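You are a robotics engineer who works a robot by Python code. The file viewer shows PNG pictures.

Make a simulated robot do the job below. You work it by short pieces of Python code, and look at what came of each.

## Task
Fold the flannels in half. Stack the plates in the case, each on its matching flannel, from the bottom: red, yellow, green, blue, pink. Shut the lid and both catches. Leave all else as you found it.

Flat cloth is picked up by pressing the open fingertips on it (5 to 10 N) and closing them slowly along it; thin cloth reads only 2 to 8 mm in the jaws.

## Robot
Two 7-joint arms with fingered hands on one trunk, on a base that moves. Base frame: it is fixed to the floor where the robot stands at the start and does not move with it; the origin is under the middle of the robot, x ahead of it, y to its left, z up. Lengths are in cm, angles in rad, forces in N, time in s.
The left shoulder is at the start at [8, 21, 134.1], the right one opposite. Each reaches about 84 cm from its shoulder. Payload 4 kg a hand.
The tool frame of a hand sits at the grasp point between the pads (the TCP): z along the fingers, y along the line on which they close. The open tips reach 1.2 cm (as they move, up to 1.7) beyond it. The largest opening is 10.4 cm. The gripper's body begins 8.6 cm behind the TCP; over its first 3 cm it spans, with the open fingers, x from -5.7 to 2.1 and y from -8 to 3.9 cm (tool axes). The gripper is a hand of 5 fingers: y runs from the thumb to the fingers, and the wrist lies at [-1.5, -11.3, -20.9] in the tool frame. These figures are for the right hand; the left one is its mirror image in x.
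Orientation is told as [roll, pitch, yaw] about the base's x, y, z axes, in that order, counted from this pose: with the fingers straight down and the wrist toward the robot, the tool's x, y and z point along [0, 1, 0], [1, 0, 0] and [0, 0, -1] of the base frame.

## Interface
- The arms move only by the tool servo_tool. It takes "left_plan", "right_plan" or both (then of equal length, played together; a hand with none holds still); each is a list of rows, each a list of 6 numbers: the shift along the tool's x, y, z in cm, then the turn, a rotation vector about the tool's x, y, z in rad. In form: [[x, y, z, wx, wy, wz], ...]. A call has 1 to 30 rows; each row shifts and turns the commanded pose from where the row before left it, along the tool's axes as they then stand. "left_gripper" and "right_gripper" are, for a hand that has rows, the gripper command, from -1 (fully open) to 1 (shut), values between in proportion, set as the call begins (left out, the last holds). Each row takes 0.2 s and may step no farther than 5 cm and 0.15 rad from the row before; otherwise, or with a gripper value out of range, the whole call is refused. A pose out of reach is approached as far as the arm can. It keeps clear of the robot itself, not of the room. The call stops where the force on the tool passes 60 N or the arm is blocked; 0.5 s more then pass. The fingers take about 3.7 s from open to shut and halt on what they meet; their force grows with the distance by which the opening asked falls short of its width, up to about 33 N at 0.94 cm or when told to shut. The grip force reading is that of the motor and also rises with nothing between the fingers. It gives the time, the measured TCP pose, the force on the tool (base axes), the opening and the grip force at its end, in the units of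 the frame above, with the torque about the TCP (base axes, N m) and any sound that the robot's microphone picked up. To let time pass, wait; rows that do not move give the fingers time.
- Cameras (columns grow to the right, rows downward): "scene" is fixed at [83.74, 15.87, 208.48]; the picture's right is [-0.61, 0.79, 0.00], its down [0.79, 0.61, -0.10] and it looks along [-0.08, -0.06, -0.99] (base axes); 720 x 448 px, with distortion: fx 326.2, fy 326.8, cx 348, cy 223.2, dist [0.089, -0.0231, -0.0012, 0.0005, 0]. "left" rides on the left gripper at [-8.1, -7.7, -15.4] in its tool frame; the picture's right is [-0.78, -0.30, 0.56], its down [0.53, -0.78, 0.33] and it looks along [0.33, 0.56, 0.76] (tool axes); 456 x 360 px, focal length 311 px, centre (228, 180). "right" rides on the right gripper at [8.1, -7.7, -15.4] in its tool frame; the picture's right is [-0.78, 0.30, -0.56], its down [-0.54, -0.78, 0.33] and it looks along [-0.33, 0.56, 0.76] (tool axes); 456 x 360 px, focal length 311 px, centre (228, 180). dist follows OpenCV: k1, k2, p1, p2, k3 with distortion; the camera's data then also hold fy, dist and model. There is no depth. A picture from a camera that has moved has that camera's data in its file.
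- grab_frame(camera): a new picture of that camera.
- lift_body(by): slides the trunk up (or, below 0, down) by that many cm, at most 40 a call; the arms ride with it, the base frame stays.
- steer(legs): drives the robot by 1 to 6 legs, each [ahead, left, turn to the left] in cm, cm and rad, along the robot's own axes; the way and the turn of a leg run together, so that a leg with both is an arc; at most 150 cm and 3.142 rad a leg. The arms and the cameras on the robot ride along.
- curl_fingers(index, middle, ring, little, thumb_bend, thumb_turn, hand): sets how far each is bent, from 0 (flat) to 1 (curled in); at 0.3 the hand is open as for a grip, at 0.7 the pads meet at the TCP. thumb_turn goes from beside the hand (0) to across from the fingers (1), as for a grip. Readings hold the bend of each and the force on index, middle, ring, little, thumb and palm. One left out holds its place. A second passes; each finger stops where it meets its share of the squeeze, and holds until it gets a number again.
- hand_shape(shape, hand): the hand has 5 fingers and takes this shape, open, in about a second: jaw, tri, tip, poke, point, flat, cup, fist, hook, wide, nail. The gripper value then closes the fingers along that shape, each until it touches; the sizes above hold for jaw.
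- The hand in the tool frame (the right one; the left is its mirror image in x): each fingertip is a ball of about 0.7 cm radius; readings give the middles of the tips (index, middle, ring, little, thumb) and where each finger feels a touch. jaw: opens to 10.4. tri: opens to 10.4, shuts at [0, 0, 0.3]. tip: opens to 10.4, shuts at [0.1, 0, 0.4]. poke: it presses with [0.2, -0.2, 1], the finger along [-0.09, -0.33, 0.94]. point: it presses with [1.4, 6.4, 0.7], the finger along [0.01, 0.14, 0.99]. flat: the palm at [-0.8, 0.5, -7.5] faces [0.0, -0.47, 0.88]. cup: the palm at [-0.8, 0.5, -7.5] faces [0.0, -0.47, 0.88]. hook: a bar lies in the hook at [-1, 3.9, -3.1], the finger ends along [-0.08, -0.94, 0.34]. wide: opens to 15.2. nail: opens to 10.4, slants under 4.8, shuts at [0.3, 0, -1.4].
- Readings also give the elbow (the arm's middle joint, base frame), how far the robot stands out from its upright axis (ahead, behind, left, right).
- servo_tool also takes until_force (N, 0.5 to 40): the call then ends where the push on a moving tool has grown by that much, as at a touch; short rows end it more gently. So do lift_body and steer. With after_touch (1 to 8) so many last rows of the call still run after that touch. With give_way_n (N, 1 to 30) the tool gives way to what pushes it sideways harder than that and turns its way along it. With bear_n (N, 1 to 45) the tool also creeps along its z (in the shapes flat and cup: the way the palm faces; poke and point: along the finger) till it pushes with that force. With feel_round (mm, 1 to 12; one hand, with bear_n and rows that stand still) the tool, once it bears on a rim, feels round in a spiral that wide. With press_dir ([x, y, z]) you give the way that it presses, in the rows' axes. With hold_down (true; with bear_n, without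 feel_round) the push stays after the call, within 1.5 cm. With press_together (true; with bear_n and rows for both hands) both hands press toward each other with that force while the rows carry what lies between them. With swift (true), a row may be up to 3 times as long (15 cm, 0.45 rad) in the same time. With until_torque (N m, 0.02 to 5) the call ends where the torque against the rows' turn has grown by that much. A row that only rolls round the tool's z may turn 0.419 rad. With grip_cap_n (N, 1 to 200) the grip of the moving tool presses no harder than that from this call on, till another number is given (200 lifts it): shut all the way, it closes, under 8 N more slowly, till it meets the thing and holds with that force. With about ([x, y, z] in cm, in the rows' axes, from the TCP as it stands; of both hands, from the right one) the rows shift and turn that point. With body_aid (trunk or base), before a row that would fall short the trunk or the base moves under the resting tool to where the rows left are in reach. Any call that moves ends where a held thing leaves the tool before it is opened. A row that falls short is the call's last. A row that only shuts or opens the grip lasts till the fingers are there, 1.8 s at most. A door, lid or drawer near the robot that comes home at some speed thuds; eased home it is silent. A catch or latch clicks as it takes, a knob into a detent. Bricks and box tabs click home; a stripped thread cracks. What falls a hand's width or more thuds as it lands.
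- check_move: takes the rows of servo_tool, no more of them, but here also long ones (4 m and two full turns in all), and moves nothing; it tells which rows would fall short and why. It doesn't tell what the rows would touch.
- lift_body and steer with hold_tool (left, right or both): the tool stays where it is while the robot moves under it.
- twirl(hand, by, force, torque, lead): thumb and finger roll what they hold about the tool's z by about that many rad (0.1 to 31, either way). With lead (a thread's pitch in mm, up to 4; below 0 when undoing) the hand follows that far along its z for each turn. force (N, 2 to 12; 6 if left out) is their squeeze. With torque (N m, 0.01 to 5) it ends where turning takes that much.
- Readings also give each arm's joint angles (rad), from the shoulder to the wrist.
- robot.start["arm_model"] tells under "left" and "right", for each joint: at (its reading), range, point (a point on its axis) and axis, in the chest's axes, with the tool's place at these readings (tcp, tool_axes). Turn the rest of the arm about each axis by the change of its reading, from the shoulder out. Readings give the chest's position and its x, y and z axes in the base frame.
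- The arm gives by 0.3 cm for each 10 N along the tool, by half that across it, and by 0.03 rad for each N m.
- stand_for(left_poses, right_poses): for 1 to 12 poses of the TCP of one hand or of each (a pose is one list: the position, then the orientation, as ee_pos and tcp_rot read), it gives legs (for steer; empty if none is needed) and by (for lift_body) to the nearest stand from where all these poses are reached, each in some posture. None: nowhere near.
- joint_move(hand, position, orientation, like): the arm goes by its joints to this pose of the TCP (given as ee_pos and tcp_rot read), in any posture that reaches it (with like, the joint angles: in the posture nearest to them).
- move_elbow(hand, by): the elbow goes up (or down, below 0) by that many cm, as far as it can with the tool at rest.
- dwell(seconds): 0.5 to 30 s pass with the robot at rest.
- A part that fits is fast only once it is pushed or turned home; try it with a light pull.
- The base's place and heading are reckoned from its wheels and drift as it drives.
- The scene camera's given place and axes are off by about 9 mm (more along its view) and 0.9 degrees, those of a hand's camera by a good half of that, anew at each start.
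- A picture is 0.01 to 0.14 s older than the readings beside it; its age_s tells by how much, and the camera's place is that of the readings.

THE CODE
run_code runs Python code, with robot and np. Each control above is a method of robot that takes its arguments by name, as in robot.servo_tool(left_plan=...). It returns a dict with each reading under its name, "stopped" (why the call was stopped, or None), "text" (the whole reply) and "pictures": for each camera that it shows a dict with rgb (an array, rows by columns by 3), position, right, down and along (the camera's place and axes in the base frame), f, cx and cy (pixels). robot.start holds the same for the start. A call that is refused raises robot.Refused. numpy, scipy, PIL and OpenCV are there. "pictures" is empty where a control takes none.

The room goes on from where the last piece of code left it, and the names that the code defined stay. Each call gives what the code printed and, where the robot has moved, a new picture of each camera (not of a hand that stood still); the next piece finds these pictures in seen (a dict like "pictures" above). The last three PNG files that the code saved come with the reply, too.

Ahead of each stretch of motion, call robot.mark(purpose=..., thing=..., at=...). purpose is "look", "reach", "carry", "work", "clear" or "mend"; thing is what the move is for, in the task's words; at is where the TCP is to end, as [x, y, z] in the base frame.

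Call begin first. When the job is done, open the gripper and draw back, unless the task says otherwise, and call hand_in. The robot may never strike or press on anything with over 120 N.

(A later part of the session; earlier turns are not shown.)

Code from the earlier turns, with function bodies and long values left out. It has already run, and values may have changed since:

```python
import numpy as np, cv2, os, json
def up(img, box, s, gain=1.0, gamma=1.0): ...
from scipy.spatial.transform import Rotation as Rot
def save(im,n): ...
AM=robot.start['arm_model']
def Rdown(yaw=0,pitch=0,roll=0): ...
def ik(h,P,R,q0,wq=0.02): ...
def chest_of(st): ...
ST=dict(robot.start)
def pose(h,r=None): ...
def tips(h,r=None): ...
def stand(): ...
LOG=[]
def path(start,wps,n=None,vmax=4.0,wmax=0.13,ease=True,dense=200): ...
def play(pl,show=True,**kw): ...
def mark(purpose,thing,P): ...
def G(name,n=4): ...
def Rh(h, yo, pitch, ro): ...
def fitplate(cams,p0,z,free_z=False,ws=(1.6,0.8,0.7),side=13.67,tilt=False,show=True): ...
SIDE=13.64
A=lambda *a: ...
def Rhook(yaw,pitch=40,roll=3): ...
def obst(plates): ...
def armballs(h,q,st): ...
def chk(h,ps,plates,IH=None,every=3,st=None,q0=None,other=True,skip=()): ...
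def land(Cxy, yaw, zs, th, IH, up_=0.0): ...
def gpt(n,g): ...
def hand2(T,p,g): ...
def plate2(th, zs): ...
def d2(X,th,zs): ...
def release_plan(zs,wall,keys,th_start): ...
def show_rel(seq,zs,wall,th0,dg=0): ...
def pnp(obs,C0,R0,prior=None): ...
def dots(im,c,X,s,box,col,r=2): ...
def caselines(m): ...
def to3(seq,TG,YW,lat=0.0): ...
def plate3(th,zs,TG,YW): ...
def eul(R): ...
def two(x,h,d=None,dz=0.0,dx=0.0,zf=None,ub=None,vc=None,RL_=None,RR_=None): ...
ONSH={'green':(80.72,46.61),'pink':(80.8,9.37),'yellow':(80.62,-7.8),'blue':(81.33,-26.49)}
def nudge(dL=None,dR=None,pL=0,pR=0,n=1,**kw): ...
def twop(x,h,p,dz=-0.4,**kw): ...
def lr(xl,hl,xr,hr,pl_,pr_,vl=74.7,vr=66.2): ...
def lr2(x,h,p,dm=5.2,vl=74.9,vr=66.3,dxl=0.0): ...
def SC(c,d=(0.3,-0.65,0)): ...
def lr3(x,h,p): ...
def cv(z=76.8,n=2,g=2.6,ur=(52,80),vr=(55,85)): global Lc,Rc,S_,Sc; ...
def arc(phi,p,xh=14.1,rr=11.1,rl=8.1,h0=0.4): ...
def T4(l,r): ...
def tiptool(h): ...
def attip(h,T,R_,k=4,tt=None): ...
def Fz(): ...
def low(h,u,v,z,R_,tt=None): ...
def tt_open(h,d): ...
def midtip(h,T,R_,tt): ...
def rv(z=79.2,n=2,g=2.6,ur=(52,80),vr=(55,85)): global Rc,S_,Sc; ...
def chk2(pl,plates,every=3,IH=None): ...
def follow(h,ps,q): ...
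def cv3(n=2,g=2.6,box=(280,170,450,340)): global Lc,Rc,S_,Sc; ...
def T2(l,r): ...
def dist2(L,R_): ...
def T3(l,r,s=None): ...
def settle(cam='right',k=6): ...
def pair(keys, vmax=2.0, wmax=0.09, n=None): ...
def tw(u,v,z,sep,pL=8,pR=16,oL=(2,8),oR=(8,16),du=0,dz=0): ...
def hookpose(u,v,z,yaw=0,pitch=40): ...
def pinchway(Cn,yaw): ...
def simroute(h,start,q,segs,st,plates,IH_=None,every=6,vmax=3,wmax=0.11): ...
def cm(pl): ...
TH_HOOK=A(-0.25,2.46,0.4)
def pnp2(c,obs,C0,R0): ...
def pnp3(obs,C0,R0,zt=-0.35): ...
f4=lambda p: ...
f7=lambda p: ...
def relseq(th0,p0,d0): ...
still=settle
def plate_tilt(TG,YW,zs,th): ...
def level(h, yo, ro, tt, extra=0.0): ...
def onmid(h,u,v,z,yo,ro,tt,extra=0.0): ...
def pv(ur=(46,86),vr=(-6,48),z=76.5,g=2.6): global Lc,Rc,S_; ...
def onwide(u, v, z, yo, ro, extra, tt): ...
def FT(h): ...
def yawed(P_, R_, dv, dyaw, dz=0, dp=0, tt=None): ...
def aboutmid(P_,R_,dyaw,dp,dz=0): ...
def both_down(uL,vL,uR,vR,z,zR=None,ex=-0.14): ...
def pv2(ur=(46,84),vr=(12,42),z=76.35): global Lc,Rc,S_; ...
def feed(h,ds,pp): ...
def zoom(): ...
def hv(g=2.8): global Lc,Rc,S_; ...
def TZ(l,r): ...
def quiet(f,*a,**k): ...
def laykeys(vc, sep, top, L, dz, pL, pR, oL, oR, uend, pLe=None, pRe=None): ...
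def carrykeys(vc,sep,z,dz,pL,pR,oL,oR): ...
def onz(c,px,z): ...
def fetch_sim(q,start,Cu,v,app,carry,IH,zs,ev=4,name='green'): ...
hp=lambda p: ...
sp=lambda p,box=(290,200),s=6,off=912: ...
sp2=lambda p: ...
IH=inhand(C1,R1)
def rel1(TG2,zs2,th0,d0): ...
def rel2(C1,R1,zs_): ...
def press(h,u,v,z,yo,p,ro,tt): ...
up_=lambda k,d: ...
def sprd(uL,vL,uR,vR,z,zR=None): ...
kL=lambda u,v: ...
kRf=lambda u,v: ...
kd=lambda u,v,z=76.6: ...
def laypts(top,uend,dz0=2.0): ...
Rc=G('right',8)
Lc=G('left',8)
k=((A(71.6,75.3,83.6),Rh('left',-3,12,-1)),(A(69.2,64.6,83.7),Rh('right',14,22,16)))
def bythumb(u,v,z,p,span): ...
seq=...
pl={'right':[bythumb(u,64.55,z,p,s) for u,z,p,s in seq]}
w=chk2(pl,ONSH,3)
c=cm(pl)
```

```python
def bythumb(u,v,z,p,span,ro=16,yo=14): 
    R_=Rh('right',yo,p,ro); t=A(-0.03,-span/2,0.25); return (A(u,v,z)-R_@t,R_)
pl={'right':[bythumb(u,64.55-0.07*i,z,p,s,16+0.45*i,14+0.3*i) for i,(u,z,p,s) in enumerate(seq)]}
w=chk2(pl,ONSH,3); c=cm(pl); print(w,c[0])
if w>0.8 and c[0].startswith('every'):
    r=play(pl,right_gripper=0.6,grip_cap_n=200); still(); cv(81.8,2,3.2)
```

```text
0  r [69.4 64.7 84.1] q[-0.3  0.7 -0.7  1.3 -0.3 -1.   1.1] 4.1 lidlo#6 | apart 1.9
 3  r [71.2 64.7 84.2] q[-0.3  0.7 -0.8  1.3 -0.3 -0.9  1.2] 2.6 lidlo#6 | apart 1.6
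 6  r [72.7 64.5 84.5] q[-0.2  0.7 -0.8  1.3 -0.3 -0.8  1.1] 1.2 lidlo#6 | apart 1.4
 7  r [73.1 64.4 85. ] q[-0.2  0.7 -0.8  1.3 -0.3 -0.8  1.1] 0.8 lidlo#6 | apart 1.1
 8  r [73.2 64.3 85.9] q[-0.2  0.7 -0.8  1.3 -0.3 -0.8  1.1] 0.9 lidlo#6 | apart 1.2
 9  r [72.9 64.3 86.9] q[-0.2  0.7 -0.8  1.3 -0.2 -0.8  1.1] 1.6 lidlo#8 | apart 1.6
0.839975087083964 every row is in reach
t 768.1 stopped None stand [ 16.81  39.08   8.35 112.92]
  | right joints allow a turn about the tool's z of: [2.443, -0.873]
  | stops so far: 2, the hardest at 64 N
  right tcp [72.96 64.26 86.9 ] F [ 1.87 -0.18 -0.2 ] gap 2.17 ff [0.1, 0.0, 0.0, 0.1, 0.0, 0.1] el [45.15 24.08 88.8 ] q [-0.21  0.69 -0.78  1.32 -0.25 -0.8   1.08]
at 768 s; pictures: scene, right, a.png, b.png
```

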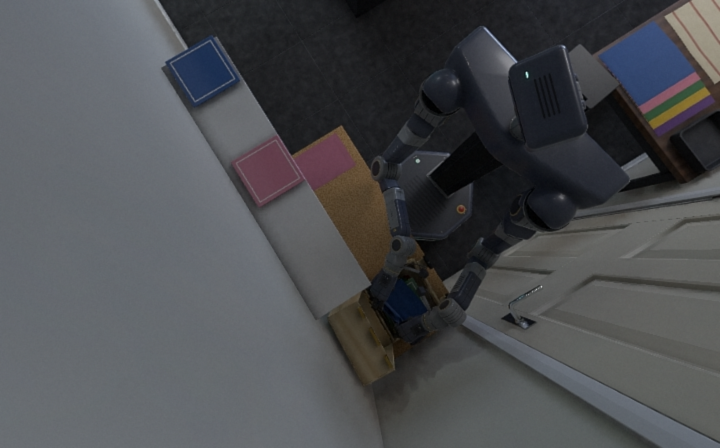

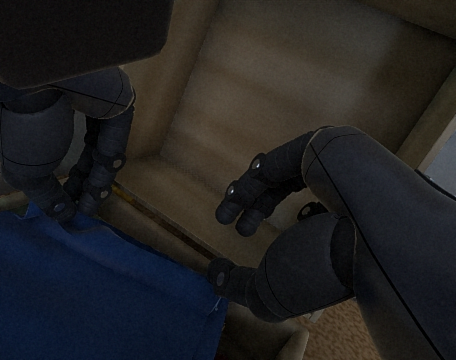

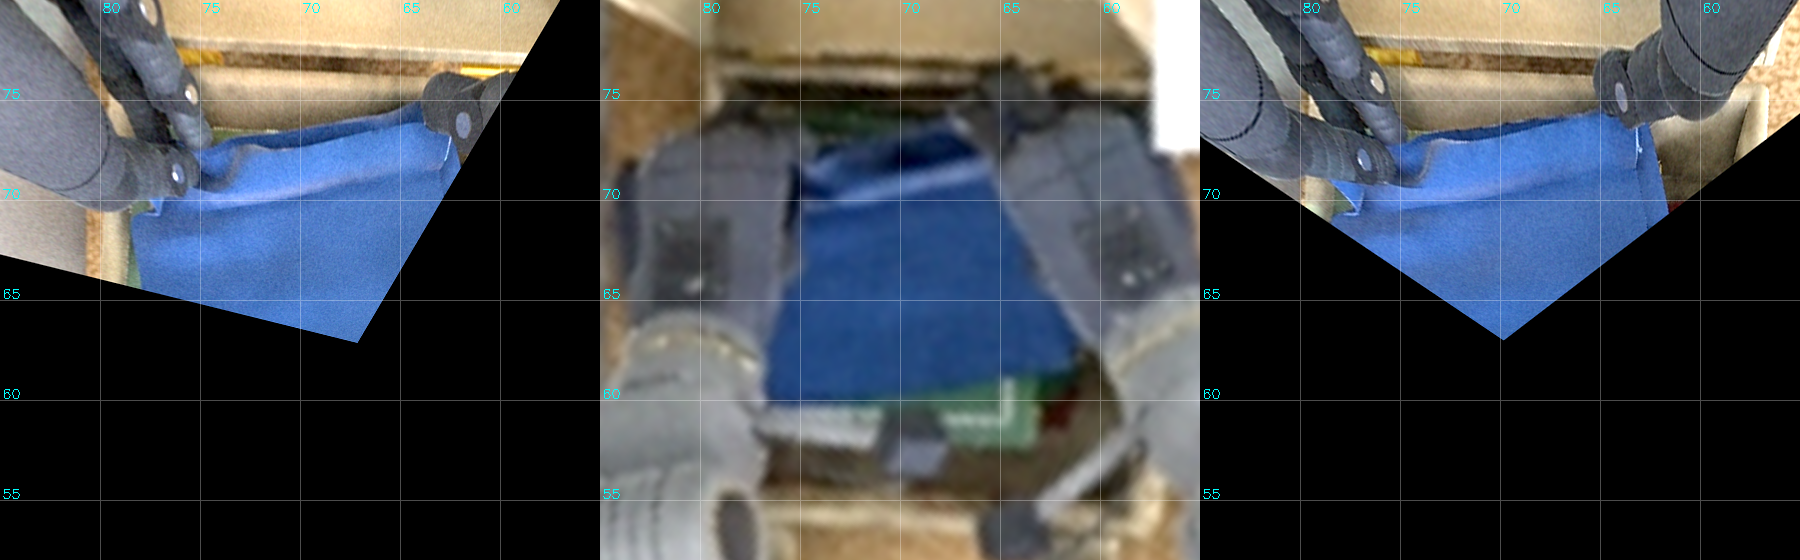

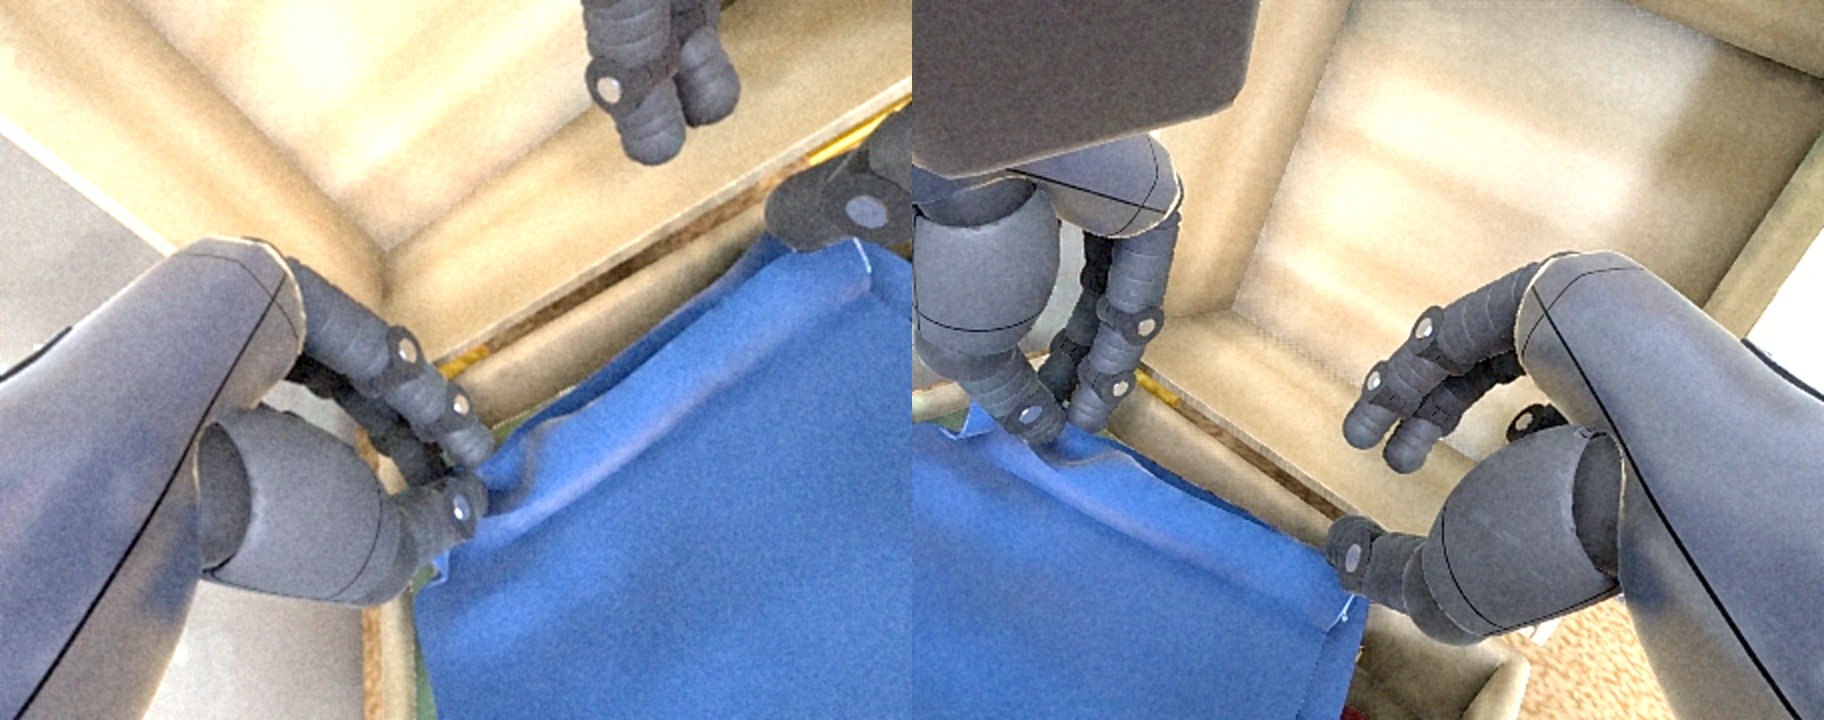

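```python
PL0,RL0=pose('left'); PR0,RR0=pose('right')
lf=[(PL0+A(*d),RL0) for d in ((0.15,0,0),(0.4,0,0.1),(0.65,0,0.3),(0.8,0,0.8),(0.7,0,1.6),(0.3,0,2.5),(-0.5,0,3.2),(-1.3,0,3.6),(-1.6,0,3.7))]
rt=path((PR0,RR0),[(A(67,62.5,88),Rh('right',14,24,17))],n=len(lf),vmax=2)
pl={'left':lf,'right':rt}
w=chk2(pl,ONSH,3); c=cm(pl); print(w,c[0])
if w>0.8 and c[0].startswith('every'):
    r=play(pl,left_gripper=0.6,grip_cap_n=200); still(); cv(82.0,3,3.2)
```

```text
0  l [71.7 75.3 83.6] q[ 0.5  0.5 -0.4  1.6  0.3 -1.2 -0.2] 1.7 lidlo#6 r [72.7 64.2 87. ] q[-0.2  0.7 -0.8  1.3 -0.2 -0.8  1.1] 1.0 lidlo#8 | apart 1.8
 3  l [72.4 75.3 84.4] q[ 0.5  0.5 -0.4  1.6  0.3 -1.2 -0.2] 1.1 lidlo#6 r [70.4 63.5 87.4] q[-0.2  0.7 -0.8  1.4 -0.2 -0.9  1.1] 3.2 lidlo#8 | apart 3.7
 6  l [71.1 75.3 86.8] q[ 0.5  0.6 -0.4  1.6  0.4 -1.3 -0.2] 3.3 lidmid#6 r [67.9 62.8 87.8] q[-0.2  0.6 -0.8  1.5 -0.3 -1.1  1.1] 5.4 cR#11 | apart 4.2
 8  l [70.  75.3 87.3] q[ 0.5  0.5 -0.3  1.7  0.4 -1.3 -0.2] 4.4 lidmid#6 r [67.  62.5 88. ] q[-0.2  0.6 -0.8  1.5 -0.3 -1.1  1.1] 5.5 cR#11 | apart 3.9
0.9506223221595462 every row is in reach
t 770.3 stopped None stand [ 16.81  39.08   8.35 112.92]
  | left joints allow a turn about the tool's z of: [2.967, -2.094]
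  | right joints allow a turn about the tool's z of: [2.443, -3.665]
  | stops so far: 2, the hardest at 64 N
  left tcp [70.03 75.3  87.31] F [ 1.44 -3.42  1.3 ] gap 2.07 ff [0.0, 0.1, 0.0, 0.0, 0.0, 0.0] el [31.87 70.02 86.2 ] q [ 0.54  0.54 -0.34  1.71  0.36 -1.36 -0.18]
  right tcp [66.99 62.55 87.96] F [ 1.94 -0.37 -0.3 ] gap 2.17 ff [0.0, 0.0, 0.1, 0.0, 0.1, 0.0] el [43.65 24.69 87.9 ] q [-0.27  0.64 -0.77  1.52 -0.28 -1.14  1.08]
at 770 s; pictures: scene, right, left, a.png, b.png
```

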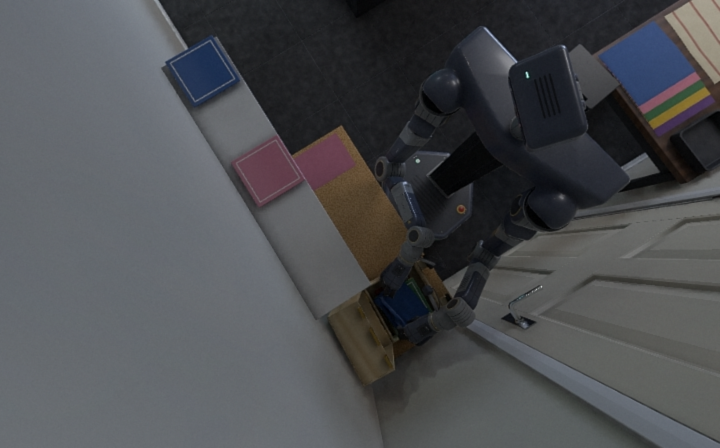

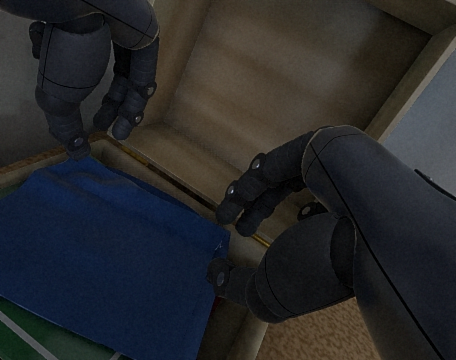

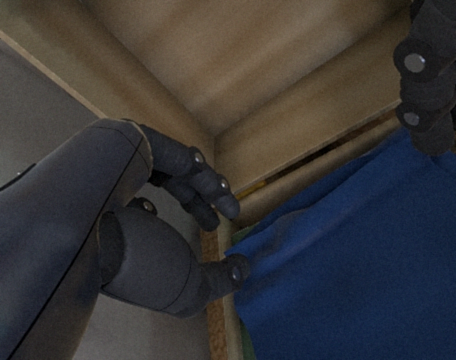

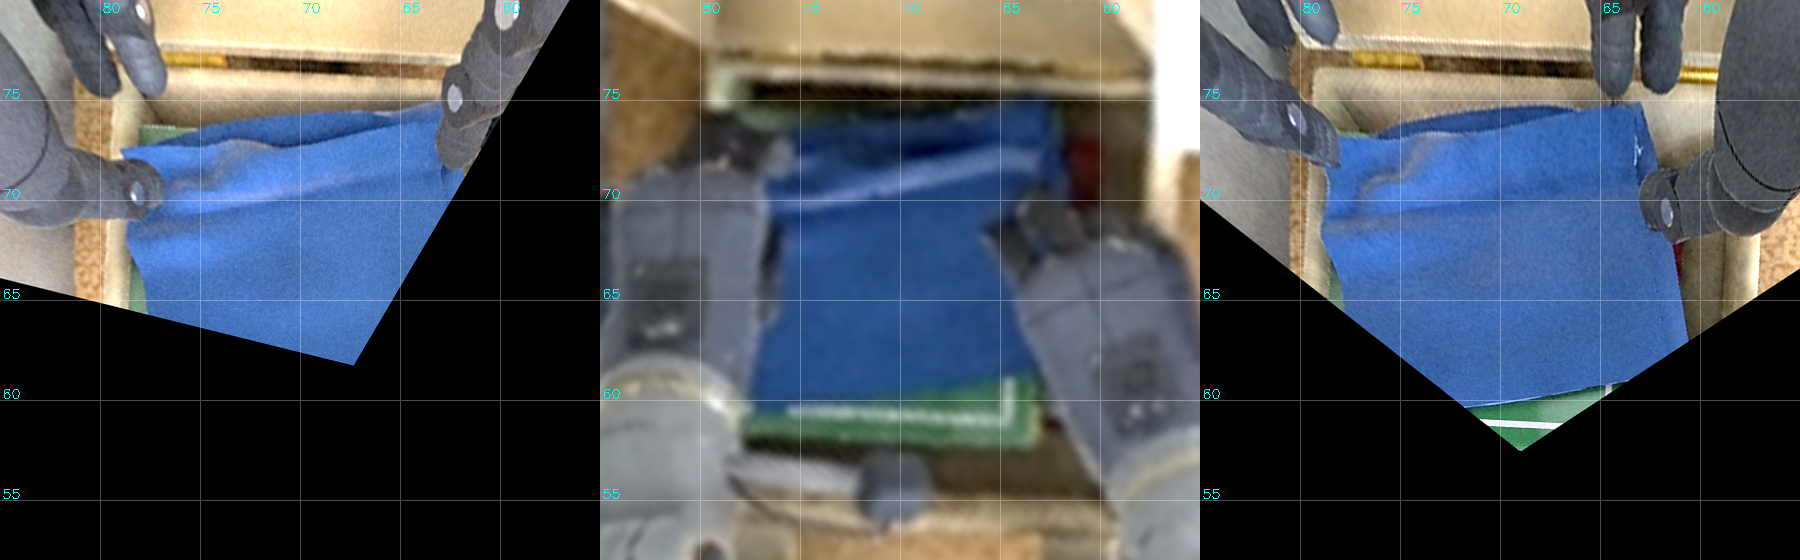

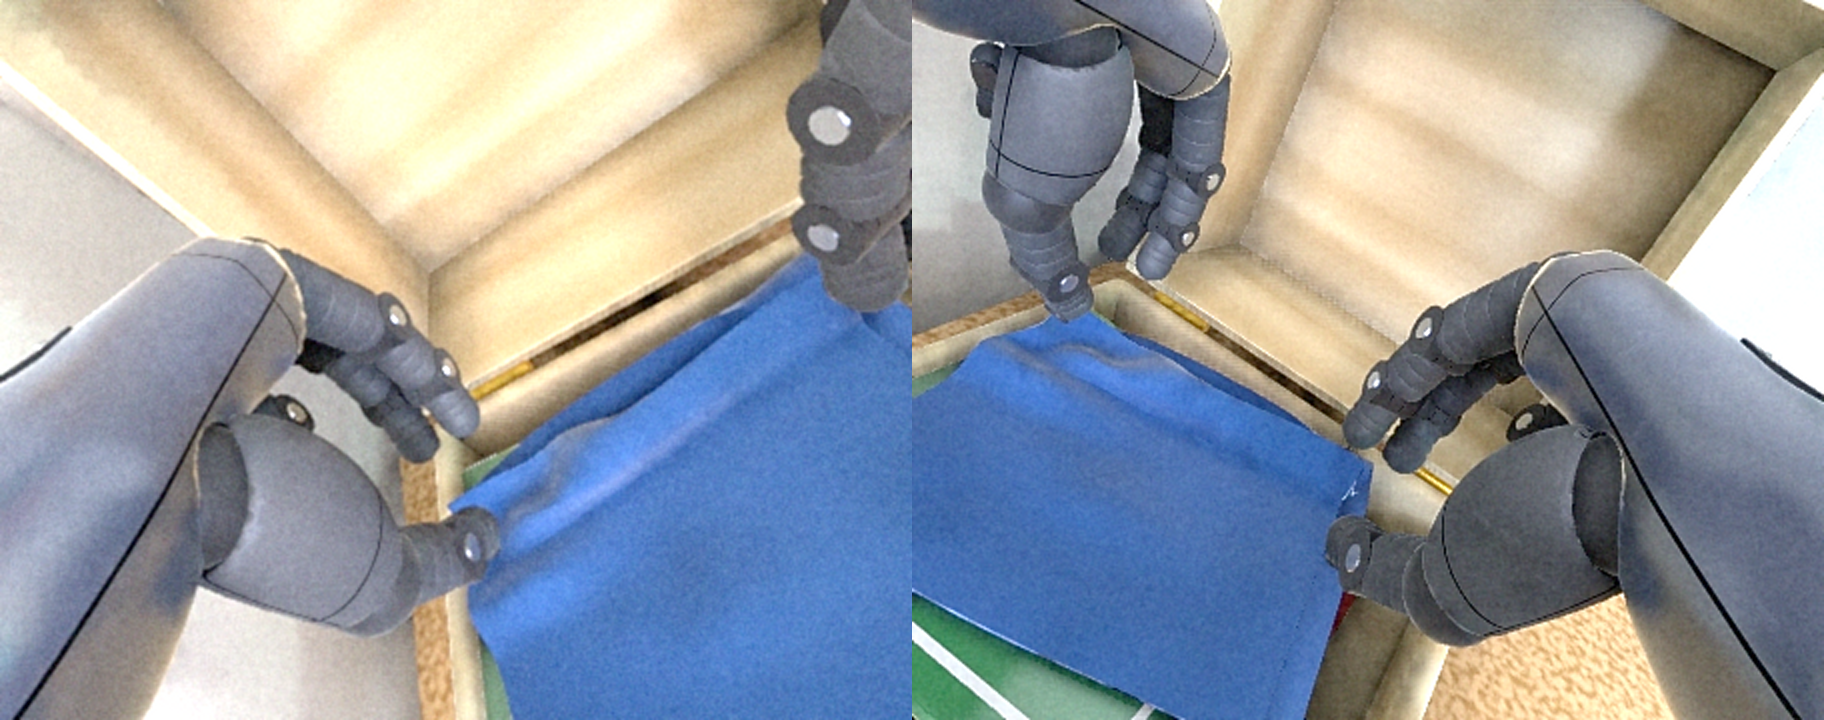

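```python
print(ONSH, IH[0], Rot.from_matrix(IH[1]).as_euler('xyz',degrees=True))
# history of stands while plates were fetched
seen_st=None
for l in LOG:
    if 'robot x, y, heading' in l:
        s=(tuple(np.round(l['robot x, y, heading'],1)),round(l['chest position'][2]/2)*2)
        if s!=seen_st: print(l['time'],s); seen_st=s
v=-26.5; Cu=81.33
def fetchposes(Cu,v,yaw=0):
    return [(A(66.5,v,116),Rhook(yaw,47)),(A(70,v,119.8),Rhook(yaw,46)),hookpose(Cu+7.5,v,117,yaw,41),hookpose(Cu+9.2,v,112.15,yaw,41),hookpose(84.55,v,112.15,yaw,41)]+pinchway((75.45,v),yaw)+[(A(69.7,v,116.6),Rdown(yaw,87)),(A(67.5,v,122),Rdown(yaw,76))]
for st in ([16.81,39.08,8.35,112.9],[16.81,39.08,8.35,122],[16.8,25,8.35,112.9],[16.8,15,0,112.9]):
    print('stand',st)
    c,C=chest_of(np.array(st)); q=np.array([0.9,0.4,-0.1,1.7,0.6,-1.0,-0.5])
    for P_,R_ in fetchposes(Cu,v):
        for it in range(3): q,e=ik('right',C.T@(P_-c),C.T@R_,q)
        print('  ',np.round(P_,1),np.round(q,2),'ERR %.2f'%e if e>0.01 else '')
S_=G('scene',4); save(up(S_['rgb'],(140,0,620,400),3,3.0,0.75),'c.png')
print(AM['right'] if isinstance(AM,dict) else '')
```

```text
{'pink': (80.8, 9.37), 'blue': (81.33, -26.49)} [-0.15 -1.74  5.76] [  6.7  -70.23 -95.31]
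3.3 ((np.float64(28.9), np.float64(34.1), np.float64(-0.1)), 134)
5.6 ((np.float64(28.9), np.float64(34.1), np.float64(-0.1)), 126)
12.0 ((np.float64(28.9), np.float64(34.1), np.float64(-0.1)), 128)
230.4 ((np.float64(28.9), np.float64(34.1), np.float64(-0.1)), 146)
231.9 ((np.float64(28.8), np.float64(31.0), np.float64(-0.2)), 146)
283.0 ((np.float64(28.8), np.float64(31.0), np.float64(-0.2)), 112)
287.6 ((np.float64(28.8), np.float64(31.0), np.float64(-0.2)), 114)
289.9 ((np.float64(28.8), np.float64(31.0), np.float64(-0.2)), 112)
295.3 ((np.float64(28.8), np.float64(31.0), np.float64(-0.2)), 114)
298.2 ((np.float64(28.8), np.float64(31.0), np.float64(-0.2)), 112)
302.5 ((np.float64(28.8), np.float64(31.0), np.float64(-0.2)), 114)
306.9 ((np.float64(28.8), np.float64(31.0), np.float64(-0.2)), 112)
329.9 ((np.float64(28.8), np.float64(31.0), np.float64(-0.2)), 114)
335.1 ((np.float64(28.8), np.float64(31.0), np.float64(-0.2)), 112)
362.8 ((np.float64(28.8), np.float64(31.0), np.float64(-0.2)), 130)
366.8 ((np.float64(28.8), np.float64(31.0), np.float64(-0.2)), 132)
370.8 ((np.float64(28.8), np.float64(31.0), np.float64(-0.2)), 130)
372.1 ((np.float64(28.8), np.float64(31.0), np.float64(-0.2)), 126)
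442.9 ((np.float64(28.8), np.float64(31.0), np.float64(-0.2)), 122)
521.1 ((np.float64(28.8), np.float64(31.0), np.float64(-0.2)), 112)
stand [16.81, 39.08, 8.35, 112.9]
   [ 66.5 -26.5 116. ] [ 1.33  1.27  0.14  0.96  1.17 -1.45 -0.84] 
   [ 70.  -26.5 119.8] [ 1.28  1.41  0.1   0.82  1.14 -1.39 -0.81] 
   [ 86.7 -26.2 115.7] [ 1.05  1.93  0.02  0.03  1.28 -0.92 -1.36] ERR 0.07
   [ 88.4 -26.2 110.9] [ 1.01  1.85 -0.08  0.03  1.44 -0.9  -1.46] ERR 0.09
   [ 82.4 -26.2 110.9] [ 1.15  1.49 -0.18  0.38  1.33 -1.06 -1.04] 
   [ 76.  -26.5 119. ] [ 1.28  1.46 -0.16  0.67  1.35 -1.17 -0.91] 
   [ 67.5 -26.5 119. ] [ 1.39  1.18 -0.01  1.01  1.51 -1.21 -0.97] 
   [ 64.9 -26.5 115. ] [ 1.34  0.96  0.15  1.04  1.76 -1.2  -1.26] 
   [ 65.6 -26.5 112. ] [ 1.27  0.89  0.24  0.95  1.91 -1.23 -1.48] 
   [ 69.8 -26.5 112. ] [ 1.19  0.95  0.26  0.83  1.94 -1.2  -1.61] 
   [ 69.7 -26.5 116.6] [ 1.21  1.    0.22  0.89  1.89 -1.13 -1.48] 
   [ 67.5 -26.5 122. ] [ 1.34  1.13  0.06  1.01  1.7  -1.11 -1.12] 
stand [16.81, 39.08, 8.35, 122]
   [ 66.5 -26.5 116. ] [ 1.34  1.06  0.11  1.01  1.24 -1.39 -0.98] 
   [ 70.  -26.5 119.8] [ 1.29  1.19  0.08  0.92  1.2  -1.34 -0.93] 
   [ 86.7 -26.2 115.7] [ 1.06  1.64  0.09  0.03  1.22 -0.93 -1.37] ERR 0.27
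   [ 88.4 -26.2 110.9] [ 1.03  1.64 -0.04  0.03  1.47 -0.89 -1.56] ERR 0.58
   [ 82.4 -26.2 110.9] [ 1.14  1.32 -0.15  0.41  1.36 -1.01 -1.2 ] 
   [ 76.  -26.5 119. ] [ 1.28  1.24 -0.14  0.77  1.36 -1.13 -1.03] 
   [ 67.5 -26.5 119. ] [ 1.38  0.99  0.01  1.02  1.57 -1.21 -1.15] 
   [ 64.9 -26.5 115. ] [ 1.34  0.83  0.17  0.94  1.84 -1.27 -1.49] 
   [ 65.6 -26.5 112. ] [ 1.29  0.82  0.24  0.76  1.99 -1.35 -1.72] 
   [ 69.8 -26.5 112. ] [ 1.22  0.89  0.26  0.61  2.02 -1.33 -1.84] 
   [ 69.7 -26.5 116.6] [ 1.22  0.9   0.23  0.76  1.99 -1.24 -1.7 ] 
   [ 67.5 -26.5 122. ] [ 1.33  0.96  0.08  0.99  1.79 -1.16 -1.32] 
stand [16.8, 25, 8.35, 112.9]
   [ 66.5 -26.5 116. ] [ 1.19  1.    0.11  1.62  1.07 -1.51 -0.46] 
   [ 70.  -26.5 119.8] [ 1.14  1.15  0.07  1.49  1.01 -1.48 -0.4 ] 
   [ 86.7 -26.2 115.7] [ 0.91  1.3  -0.06  0.97  0.86 -1.13 -0.54] 
   [ 88.4 -26.2 110.9] [ 0.88  1.22 -0.05  0.94  0.88 -1.04 -0.62] 
   [ 82.4 -26.2 110.9] [ 0.97  1.1  -0.04  1.2   0.89 -1.18 -0.55] 
   [ 76.  -26.5 119. ] [ 1.05  1.16  0.01  1.37  0.95 -1.32 -0.49] 
   [ 67.5 -26.5 119. ] [ 1.13  0.91  0.18  1.65  1.19 -1.29 -0.61] 
   [ 64.9 -26.5 115. ] [ 1.06  0.62  0.33  1.69  1.54 -1.13 -0.97] 
   [ 65.6 -26.5 112. ] [ 0.96  0.51  0.4   1.6   1.77 -1.07 -1.27] 
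   [ 69.8 -26.5 112. ] [ 0.88  0.56  0.39  1.5   1.81 -1.   -1.39] 
   [ 69.7 -26.5 116.6] [ 0.92  0.65  0.34  1.55  1.69 -0.96 -1.21] 
   [ 67.5 -26.5 122. ] [ 1.1   0.84  0.2   1.65  1.37 -1.08 -0.75] 
stand [16.8, 15, 0, 112.9]
   [ 66.5 -26.5 116. ] [ 0.89  0.9  -0.03  1.93  0.88 -1.46 -0.17] 
   [ 70.  -26.5 119.8] [ 0.84  1.07 -0.07  1.79  0.82 -1.45 -0.12] 
   [ 86.7 -26.2 115.7] [ 0.62  1.21 -0.19  1.21  0.67 -1.09 -0.23] 
   [ 88.4 -26.2 110.9] [ 0.6   1.12 -0.2   1.18  0.68 -0.98 -0.29] 
   [ 82.4 -26.2 110.9] [ 0.68  1.   -0.19  1.44  0.69 -1.12 -0.24] 
   [ 76.  -26.5 119. ] [ 0.76  1.08 -0.13  1.64  0.74 -1.28 -0.2 ] 
   [ 67.5 -26.5 119. ] [ 0.86  0.78 -0.01  1.97  0.95 -1.16 -0.32] 
   [ 64.9 -26.5 115. ] [ 0.85  0.4   0.06  2.01  1.37 -0.83 -0.81] 
   [ 65.6 -26.5 112. ] [ 0.78  0.26  0.07  1.91  1.77 -0.72 -1.29] 
   [ 69.8 -26.5 112. ] [ 0.7   0.34  0.05  1.78  1.86 -0.64 -1.45] 
   [ 69.7 -26.5 116.6] [ 0.76  0.45 -0.01  1.84  1.61 -0.6  -1.14] 
   [ 67.5 -26.5 122. ] [ 0.9   0.69 -0.08  1.96  1.09 -0.85 -0.44] 
{'at': [1.00601, 1.39801, -0.90827, 1.74271, 1.11073, -1.69611, 0.49253], 'range': [[-1.8675, 1.8675], [-1.15192, 2.16421], [-2.56563, 2.56563], [0.03491, 2.56563], [-2.86234, 2.86234], [-2.00713, 2.00713], [-3.00197, 3.00197]], 'point': [[7.6, -20.82, 7.06], [7.62, -20.83, 0.06], [12.37, -28.32, -1.47], [22.01, -46.47, -6.24], [26.68, -40.42, -0.09], [39.33, -30.81, 12.71], [43.56, -30.82, 7.14]], 'axis': [[0.0028, -0.0013, -1.0], [-0.8447, -0.5353, -0.0017], [0.5278, -0.8323, -0.1694], [-0.4492, -0.4428, 0.776], [0.62, 0.4709, 0.6276], [0.377, -0.8803, 0.2882], [0.6052, -0.0014, -0.7961]], 'slides': [False, False, False, False, False, False, False], 'tcp': [50.76, -29.35, -8.16], 'tool_axes': [[-0.0006, 1.0, -0.0023], [1.0, 0.0007, 0.0043], [0.0043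, -0.0023, -1.0]]}
at 770 s; pictures: c.png
```

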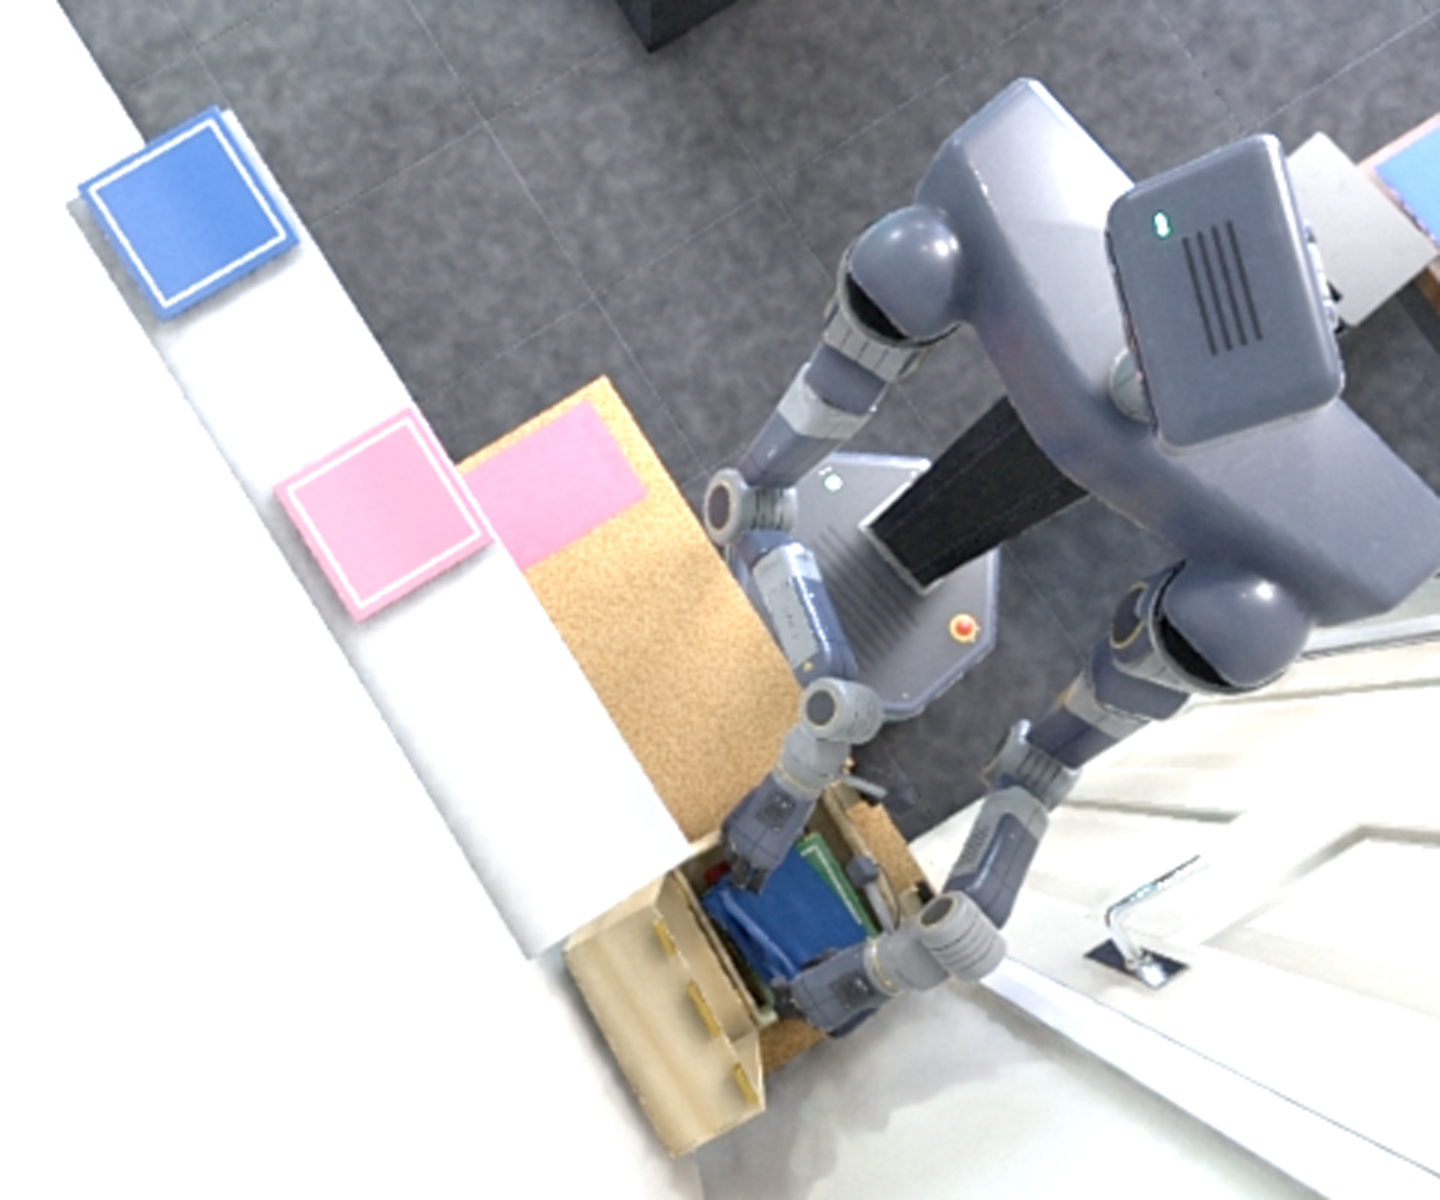

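```python
print({k:v for k,v in ST.items() if 'stands out' in k or 'trunk' in k})
for nm,px in (('grey a',(580,45)),('grey b',(618,85)),('grey c',(590,108)),('table2 corner',(594,54)),('black',(357,17))):
    print(nm,[onz(S_,px,z).tolist() for z in (0,45,75)])
save(up(S_['rgb'],(500,0,720,220),5,3.0,0.75),'c.png')
def reach(st,h,poses,q):
    c,C=chest_of(np.array(st)); q=np.array(q,float)
    for P_,R_ in poses:
        for it in range(3): q,e=ik(h,C.T@(P_-c),C.T@R_,q)
        ab=armballs(h,q,np.array(st))
        print('  ',h,np.round(P_,1),np.round(q,2),'ERR %.2f'%e if e>0.01 else '')
st2=[16.8,27,8.35,112.9]
kk=[tw(57.2,70,98.4,11,14,30,(-3,-1),(14,15),0,1.6),tw(70,70,85.5,11,12,22,(-3,-1),(14,15),2,0)]
reach(st2,'left',[k[0] for k in kk],ST['left_joint angles']); reach(st2,'right',[k[1] for k in kk],ST['right_joint angles'])
reach(st2,'right',[(A(58,46,122),Rdown(58,55)),(A(60.3,58,112.5),Rdown(84,54)),land((66.1,69.1),87.7,82.4,47,IH,6.5),land((66.1,69.1),87.7,82.4,37.5,IH,0),(A(66,60,84),Rdown(87.7,11))],[0.1,0.9,-0.5,1.9,0,-1,0])
reach(st2,'left',[(A(66,12,77.5),Rh('left',8,0,13)),(A(66,20,77.5),Rh('left',8,0,13))],[-0.5,0.7,-0.7,1.3,0.1,-1.2,1])
reach(st2,'right',[(A(66,0,77.5),Rh('right',8,0,13)),(A(66,8,77.5),Rh('right',8,0,13))],[0.7,0.3,-0.2,1.8,0.6,-1.5,-0.3])
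```

```text
{'trunk travel left (down, up)': [-50.4, 33.6], 'stands out': [63.0, 27.0, 35.0, 29.0]}
grey a [[-124.49, 9.97, -0.0], [-81.72, 17.01, 45.0], [-53.22, 21.71, 75.0]]
grey b [[-128.92, 44.57, 0.0], [-85.2, 44.16, 45.0], [-56.06, 43.89, 75.0]]
grey c [[-106.51, 47.5, 0.0], [-67.62, 46.46, 45.0], [-41.69, 45.76, 75.0]]
table2 corner [[-128.29, 19.7, 0.0], [-84.71, 24.65, 45.0], [-55.65, 27.95, 75.0]]
black [[-14.9, -84.67, 0.0], [4.25, -57.24, 45.0], [17.02, -38.95, 75.0]]
   left [57.2 75.5 99.2] [ 0.88  0.78 -0.11  1.83  0.72 -1.81 -0.39] 
   left [71.  75.5 85.5] [ 0.67  0.7  -0.24  1.35  0.55 -1.25 -0.48] 
   right [57.2 64.5 97.6] [-0.76  1.03 -0.77  1.19 -0.38 -1.41  1.31] 
   right [69.  64.5 85.5] [-0.66  1.03 -0.72  0.74 -0.26 -0.95  1.34] 
   right [ 58.  46. 122.] [-0.21  1.05 -0.42  2.01  0.42 -1.28  0.29] 
   right [ 60.3  58.  112.5] [-0.18  0.99 -0.57  1.47  1.17 -0.75 -0.4 ] 
   right [66.1 67.7 99.3] [-0.5   1.03 -0.3   0.6   2.03 -0.77 -1.69] 
   right [66.  66.1 91.1] [-0.57  1.04 -0.06  0.14  2.28 -1.1  -2.25] 
   right [66. 60. 84.] [-0.35  1.16 -0.91  0.67  1.31 -0.91 -0.7 ] 
   left [66.  12.  77.5] [-0.47  0.74 -0.7   1.17  0.1  -1.19  0.94] 
   left [66.  20.  77.5] [-0.24  0.59 -0.7   1.4   0.13 -1.23  0.76] 
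   right [66.   0.  77.5] [ 0.78  0.25 -0.17  1.74  0.55 -1.53 -0.42] 
   right [66.   8.  77.5] [ 0.64  0.16 -0.27  1.85  0.43 -1.44 -0.21]
at 770 s; pictures: c.png
```

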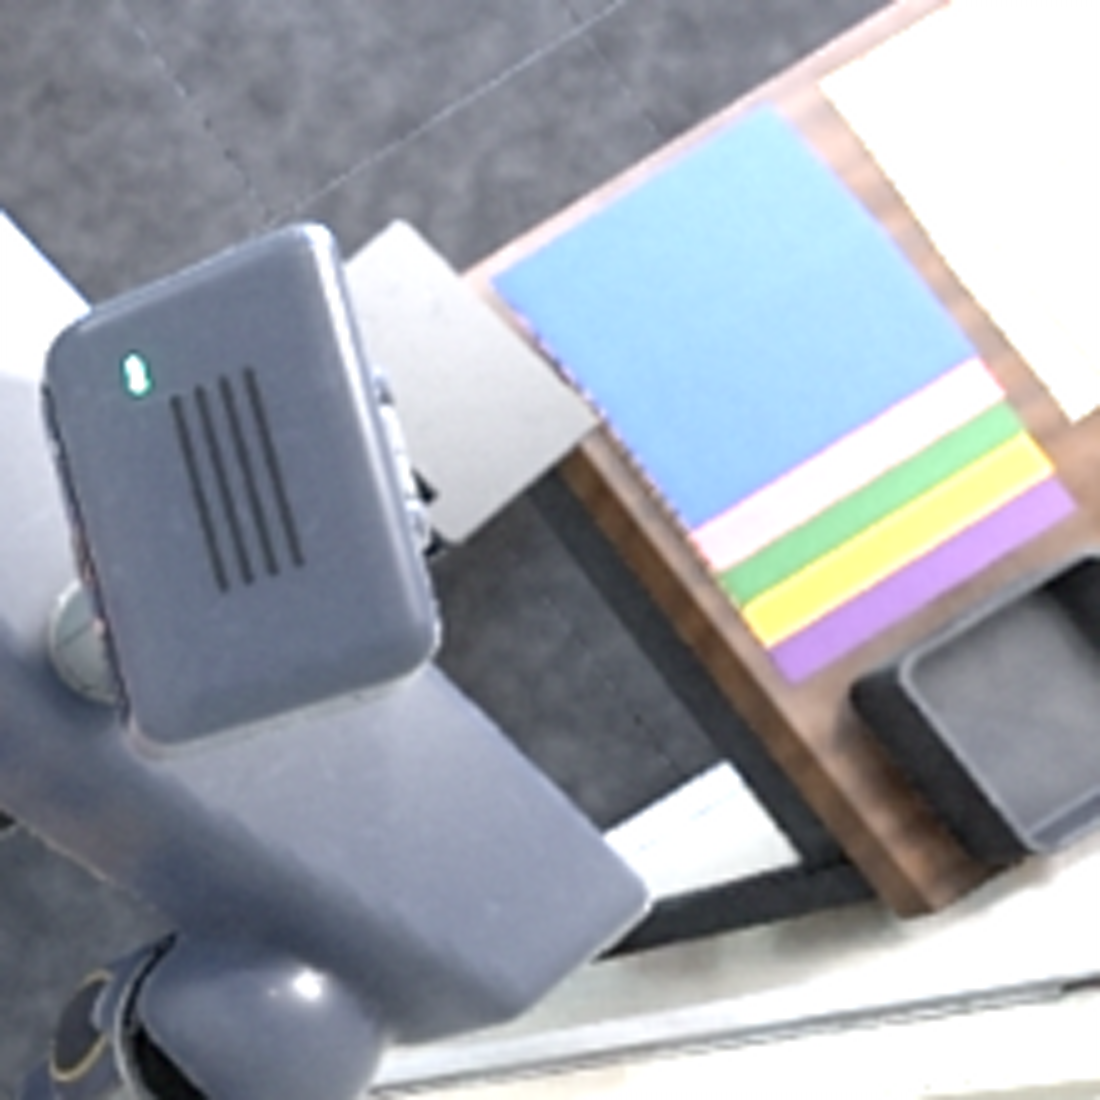

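```python
x=fitplate([S_],(81.33,-26.49,0),112.2,side=SIDE); x2=fitplate([S_],(80.8,9.37,0),112.2,side=SIDE)
st=stand()
for yw in (0,-5,-8,-12):
    print(yw); reach(st,'right',[hookpose(Cu+7.5,v,117,yw,41),hookpose(Cu+9.2,v,114.3,yw,41),hookpose(Cu+9.2,v,112.15,yw,41),hookpose(87,v,112.15,yw/2,41)],[1.28,1.41,0.1,0.82,1.14,-1.39,-0.81])
print(TH_HOOK)
```

```text
plate u 81.35 v -26.45 yaw 0.25 z 112.20 tilt 0.0 0.0 n/side [22 22 22 22] med res 0.016
plate u 80.73 v 9.37 yaw -0.08 z 112.20 tilt 0.0 0.0 n/side [15 20 14 14] med res 0.013
0
   right [ 86.7 -26.2 115.7] [ 1.04  1.86 -0.    0.03  1.26 -0.95 -1.28] ERR 0.09
   right [ 88.4 -26.2 113. ] [ 1.03  1.78 -0.09  0.03  1.35 -0.94 -1.28] ERR 0.81
   right [ 88.4 -26.2 110.9] [ 1.    1.86 -0.13  0.03  1.5  -0.92 -1.48] ERR 0.38
   right [ 84.9 -26.2 110.9] [ 1.09  1.61 -0.22  0.13  1.42 -1.   -1.17] 
-5
   right [ 86.7 -26.  115.7] [ 1.03  1.7   0.04  0.11  1.06 -0.92 -1.04] 
   right [ 88.4 -26.  113. ] [ 1.01  1.74  0.09  0.03  1.1  -0.84 -1.18] ERR 0.24
   right [ 88.4 -26.  110.9] [ 1.01  1.68  0.09  0.03  1.1  -0.84 -1.19] ERR 0.12
   right [ 84.9 -26.1 110.9] [ 1.06  1.52  0.06  0.3   1.08 -1.01 -1.06] 
-8
   right [ 86.8 -25.9 115.7] [ 1.02  1.61  0.    0.29  0.99 -0.91 -0.89] 
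   right [ 88.5 -25.9 113. ] [ 0.99  1.62  0.03  0.17  1.02 -0.84 -1.  ] 
   right [ 88.5 -25.9 110.9] [ 0.99  1.56  0.04  0.23  1.03 -0.84 -1.01] 
   right [ 84.9 -26.  110.9] [ 1.05  1.49  0.05  0.37  1.05 -0.99 -1.01] 
-12
   right [ 86.8 -25.7 115.7] [ 1.01  1.54 -0.03  0.45  0.9  -0.89 -0.74] 
   right [ 88.5 -25.7 113. ] [ 0.98  1.53 -0.02  0.36  0.93 -0.82 -0.82] 
   right [ 88.5 -25.7 110.9] [ 0.98  1.48 -0.01  0.4   0.93 -0.81 -0.84] 
   right [ 84.9 -26.  110.9] [ 1.05  1.45  0.03  0.45  1.02 -0.98 -0.94] 
[-0.25  2.46  0.4 ]
at 770 s; pictures: none, as the robot has not moved
```

```python
gp=[(l['time'],)+pose('right',l) for l in LOG if 'right_ee_pos' in l and 641.6<l['time']<700]
for t,P_,R_ in gp: print(t,np.round(P_,1),eul(R_))
for vv in (39.08,35,33):
    st2=[16.8,vv,8.35,112.9]; print('STAND',vv)
    reach(st2,'right',[hookpose(Cu+9.2,v,114.3,0,41),hookpose(Cu+9.2,v,112.15,0,41)],[1.0,1.41,0.1,0.82,1.14,-1.0,-0.81])
    reach(st2,'right',[(A(60.3,58,112.5),Rdown(84,54)),land((66.1,69.1),87.7,82.4,47,IH,6.5),land((66.1,69.1),87.7,82.4,37.5,IH,0)],[0.1,0.9,-0.5,1.9,0,-1,0])
    reach(st2,'right',pinchway((75.45,9.4),0)+[(A(69.7,9.4,116.6),Rdown(0,87)),(A(67.5,9.4,122),Rdown(0,76))],[0.5,0.9,-0.2,2,0.4,-1.2,0])
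```

```text
644.4 [ 64.4  45.2 111. ] [  4 -47   1]
645.7 [ 64.4  45.2 111. ] [  4 -47   1]
647.5 [ 70.   46.4 119.8] [  0 -46   0]
650.3 [ 86.   46.7 115.7] [ -2 -41   3]
651.9 [ 87.5  46.7 110.8] [ -3 -41   4]
654.2 [ 82.5  46.6 110.9] [ -2 -41   4]
655.8 [ 82.   46.6 116.6] [ -2 -41   4]
659.1 [ 65.4  46.4 111.9] [  2 -86  -2]
660.6 [ 69.7  46.3 112. ] [  5 -88  -5]
663.4 [ 69.7  46.3 112. ] [  6 -88  -7]
665.8 [ 67.5  46.3 121.9] [  3 -76   0]
672.8 [66.1 68.7 97.5] [ 77 -64   8]
675.1 [66.  67.  89.7] [ 90 -72   0]
676.2 [66.1 67.  89.1] [ 91 -72  -1]
679.3 [66.1 66.3 89.5] [ 88 -55   0]
684.1 [65.9 65.5 82.3] [ 88 -11   0]
684.9 [65.9 65.5 86.8] [ 88 -11   0]
689.9 [64.7  1.5 83.1] [10 -4 12]
690.9 [64.7  1.5 83. ] [10 -4 12]
691.8 [64.6  1.5 83.1] [10 -4 12]
692.4 [64.6  1.5 83.1] [10 -4 12]
694.7 [64.6  1.5 83.1] [10 -4 12]
695.6 [64.6  1.5 83.1] [10 -4 12]
696.8 [64.7  1.5 83.1] [10 -4 12]
697.5 [64.7  1.5 83.1] [10 -4 12]
698.3 [64.6  1.5 83.1] [10 -4 12]
699.8 [64.7  1.5 83.1] [10 -4 12]
STAND 39.08
   right [ 88.4 -26.2 113. ] [ 1.03  1.86  0.    0.03  1.33 -0.91 -1.39] ERR 0.65
   right [ 88.4 -26.2 110.9] [ 1.    1.86 -0.09  0.03  1.46 -0.91 -1.48] ERR 0.27
   right [ 60.3  58.  112.5] [ 0.13  0.86 -0.56  1.75  1.34 -0.96 -0.44] 
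   right [66.1 67.7 99.3] [-0.15  0.77 -0.47  1.09  1.93 -0.84 -1.41] 
   right [66.  66.1 91.1] [-0.24  0.65 -0.3   0.83  2.21 -1.05 -1.91] 
   right [ 76.    9.4 119. ] [ 0.67  1.   -0.1   1.94  0.47 -1.46 -0.01] 
   right [ 67.5   9.4 119. ] [ 0.76  0.7   0.01  2.3   0.64 -1.31 -0.09] 
   right [ 64.9   9.4 115. ] [ 0.78  0.14  0.05  2.35  1.06 -0.71 -0.62] 
   right [ 65.6   9.4 112. ] [ 0.75 -0.03  0.01  2.22  1.66 -0.51 -1.31] 
   right [ 69.8   9.4 112. ] [ 0.69  0.08 -0.04  2.08  1.76 -0.41 -1.47] 
   right [ 69.7   9.4 116.6] [ 0.71  0.22 -0.06  2.16  1.24 -0.43 -0.9 ] 
   right [ 67.5   9.4 122. ] [ 0.72  0.57  0.03  2.3   0.69 -0.96 -0.2 ] 
STAND 35
   right [ 88.4 -26.2 113. ] [ 0.99  1.58  0.02  0.27  1.09 -0.98 -1.02] 
   right [ 88.4 -26.2 110.9] [ 0.99  1.52  0.02  0.31  1.09 -0.97 -1.04] 
   right [ 60.3  58.  112.5] [ 0.04  0.9  -0.58  1.67  1.28 -0.87 -0.41] 
   right [66.1 67.7 99.3] [-0.26  0.84 -0.44  0.96  1.97 -0.79 -1.49] 
   right [66.  66.1 91.1] [-0.36  0.74 -0.24  0.68  2.25 -1.03 -1.99] 
   right [ 76.    9.4 119. ] [ 0.58  1.   -0.15  1.99  0.36 -1.49  0.07] 
   right [ 67.5   9.4 119. ] [ 0.66  0.7  -0.08  2.37  0.45 -1.33  0.01] 
   right [ 64.9   9.4 115. ] [ 0.71  0.07 -0.09  2.43  0.81 -0.61 -0.49] 
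   right [ 65.6   9.4 112. ] [ 0.65 -0.11 -0.07  2.29  1.6  -0.36 -1.37] 
   right [ 69.8   9.4 112. ] [ 0.61  0.02 -0.12  2.14  1.73 -0.28 -1.54] 
   right [ 69.7   9.4 116.6] [ 0.6   0.17 -0.11  2.22  0.97 -0.33 -0.73] 
   right [ 67.5   9.4 122. ] [ 0.53  0.55  0.04  2.37  0.48 -0.98 -0.13] 
STAND 33
   right [ 88.4 -26.2 113. ] [ 0.97  1.48 -0.01  0.46  1.04 -1.   -0.9 ] 
   right [ 88.4 -26.2 110.9] [ 0.97  1.43 -0.01  0.49  1.05 -0.99 -0.92] 
   right [ 60.3  58.  112.5] [-0.01  0.92 -0.6   1.63  1.25 -0.84 -0.4 ] 
   right [66.1 67.7 99.3] [-0.31  0.88 -0.43  0.89  1.99 -0.77 -1.53] 
   right [66.  66.1 91.1] [-0.41  0.79 -0.21  0.59  2.26 -1.03 -2.04] 
   right [ 76.    9.4 119. ] [ 0.53  1.01 -0.18  2.01  0.3  -1.51  0.11] 
   right [ 67.5   9.4 119. ] [ 0.61  0.7  -0.13  2.39  0.35 -1.34  0.07] 
   right [ 64.9   9.4 115. ] [ 0.67  0.05 -0.16  2.46  0.64 -0.56 -0.4 ] 
   right [ 65.6   9.4 112. ] [ 0.49 -0.14 -0.02  2.31  1.57 -0.27 -1.39] 
   right [ 69.8   9.4 112. ] [ 0.47 -0.   -0.06  2.16  1.73 -0.21 -1.59] 
   right [ 69.7   9.4 116.6] [ 0.42  0.15 -0.01  2.24  0.8  -0.3  -0.63] 
   right [ 67.5   9.4 122. ] [ 0.35  0.55  0.12  2.39  0.37 -1.   -0.14]
at 770 s; pictures: none, as the robot has not moved
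```

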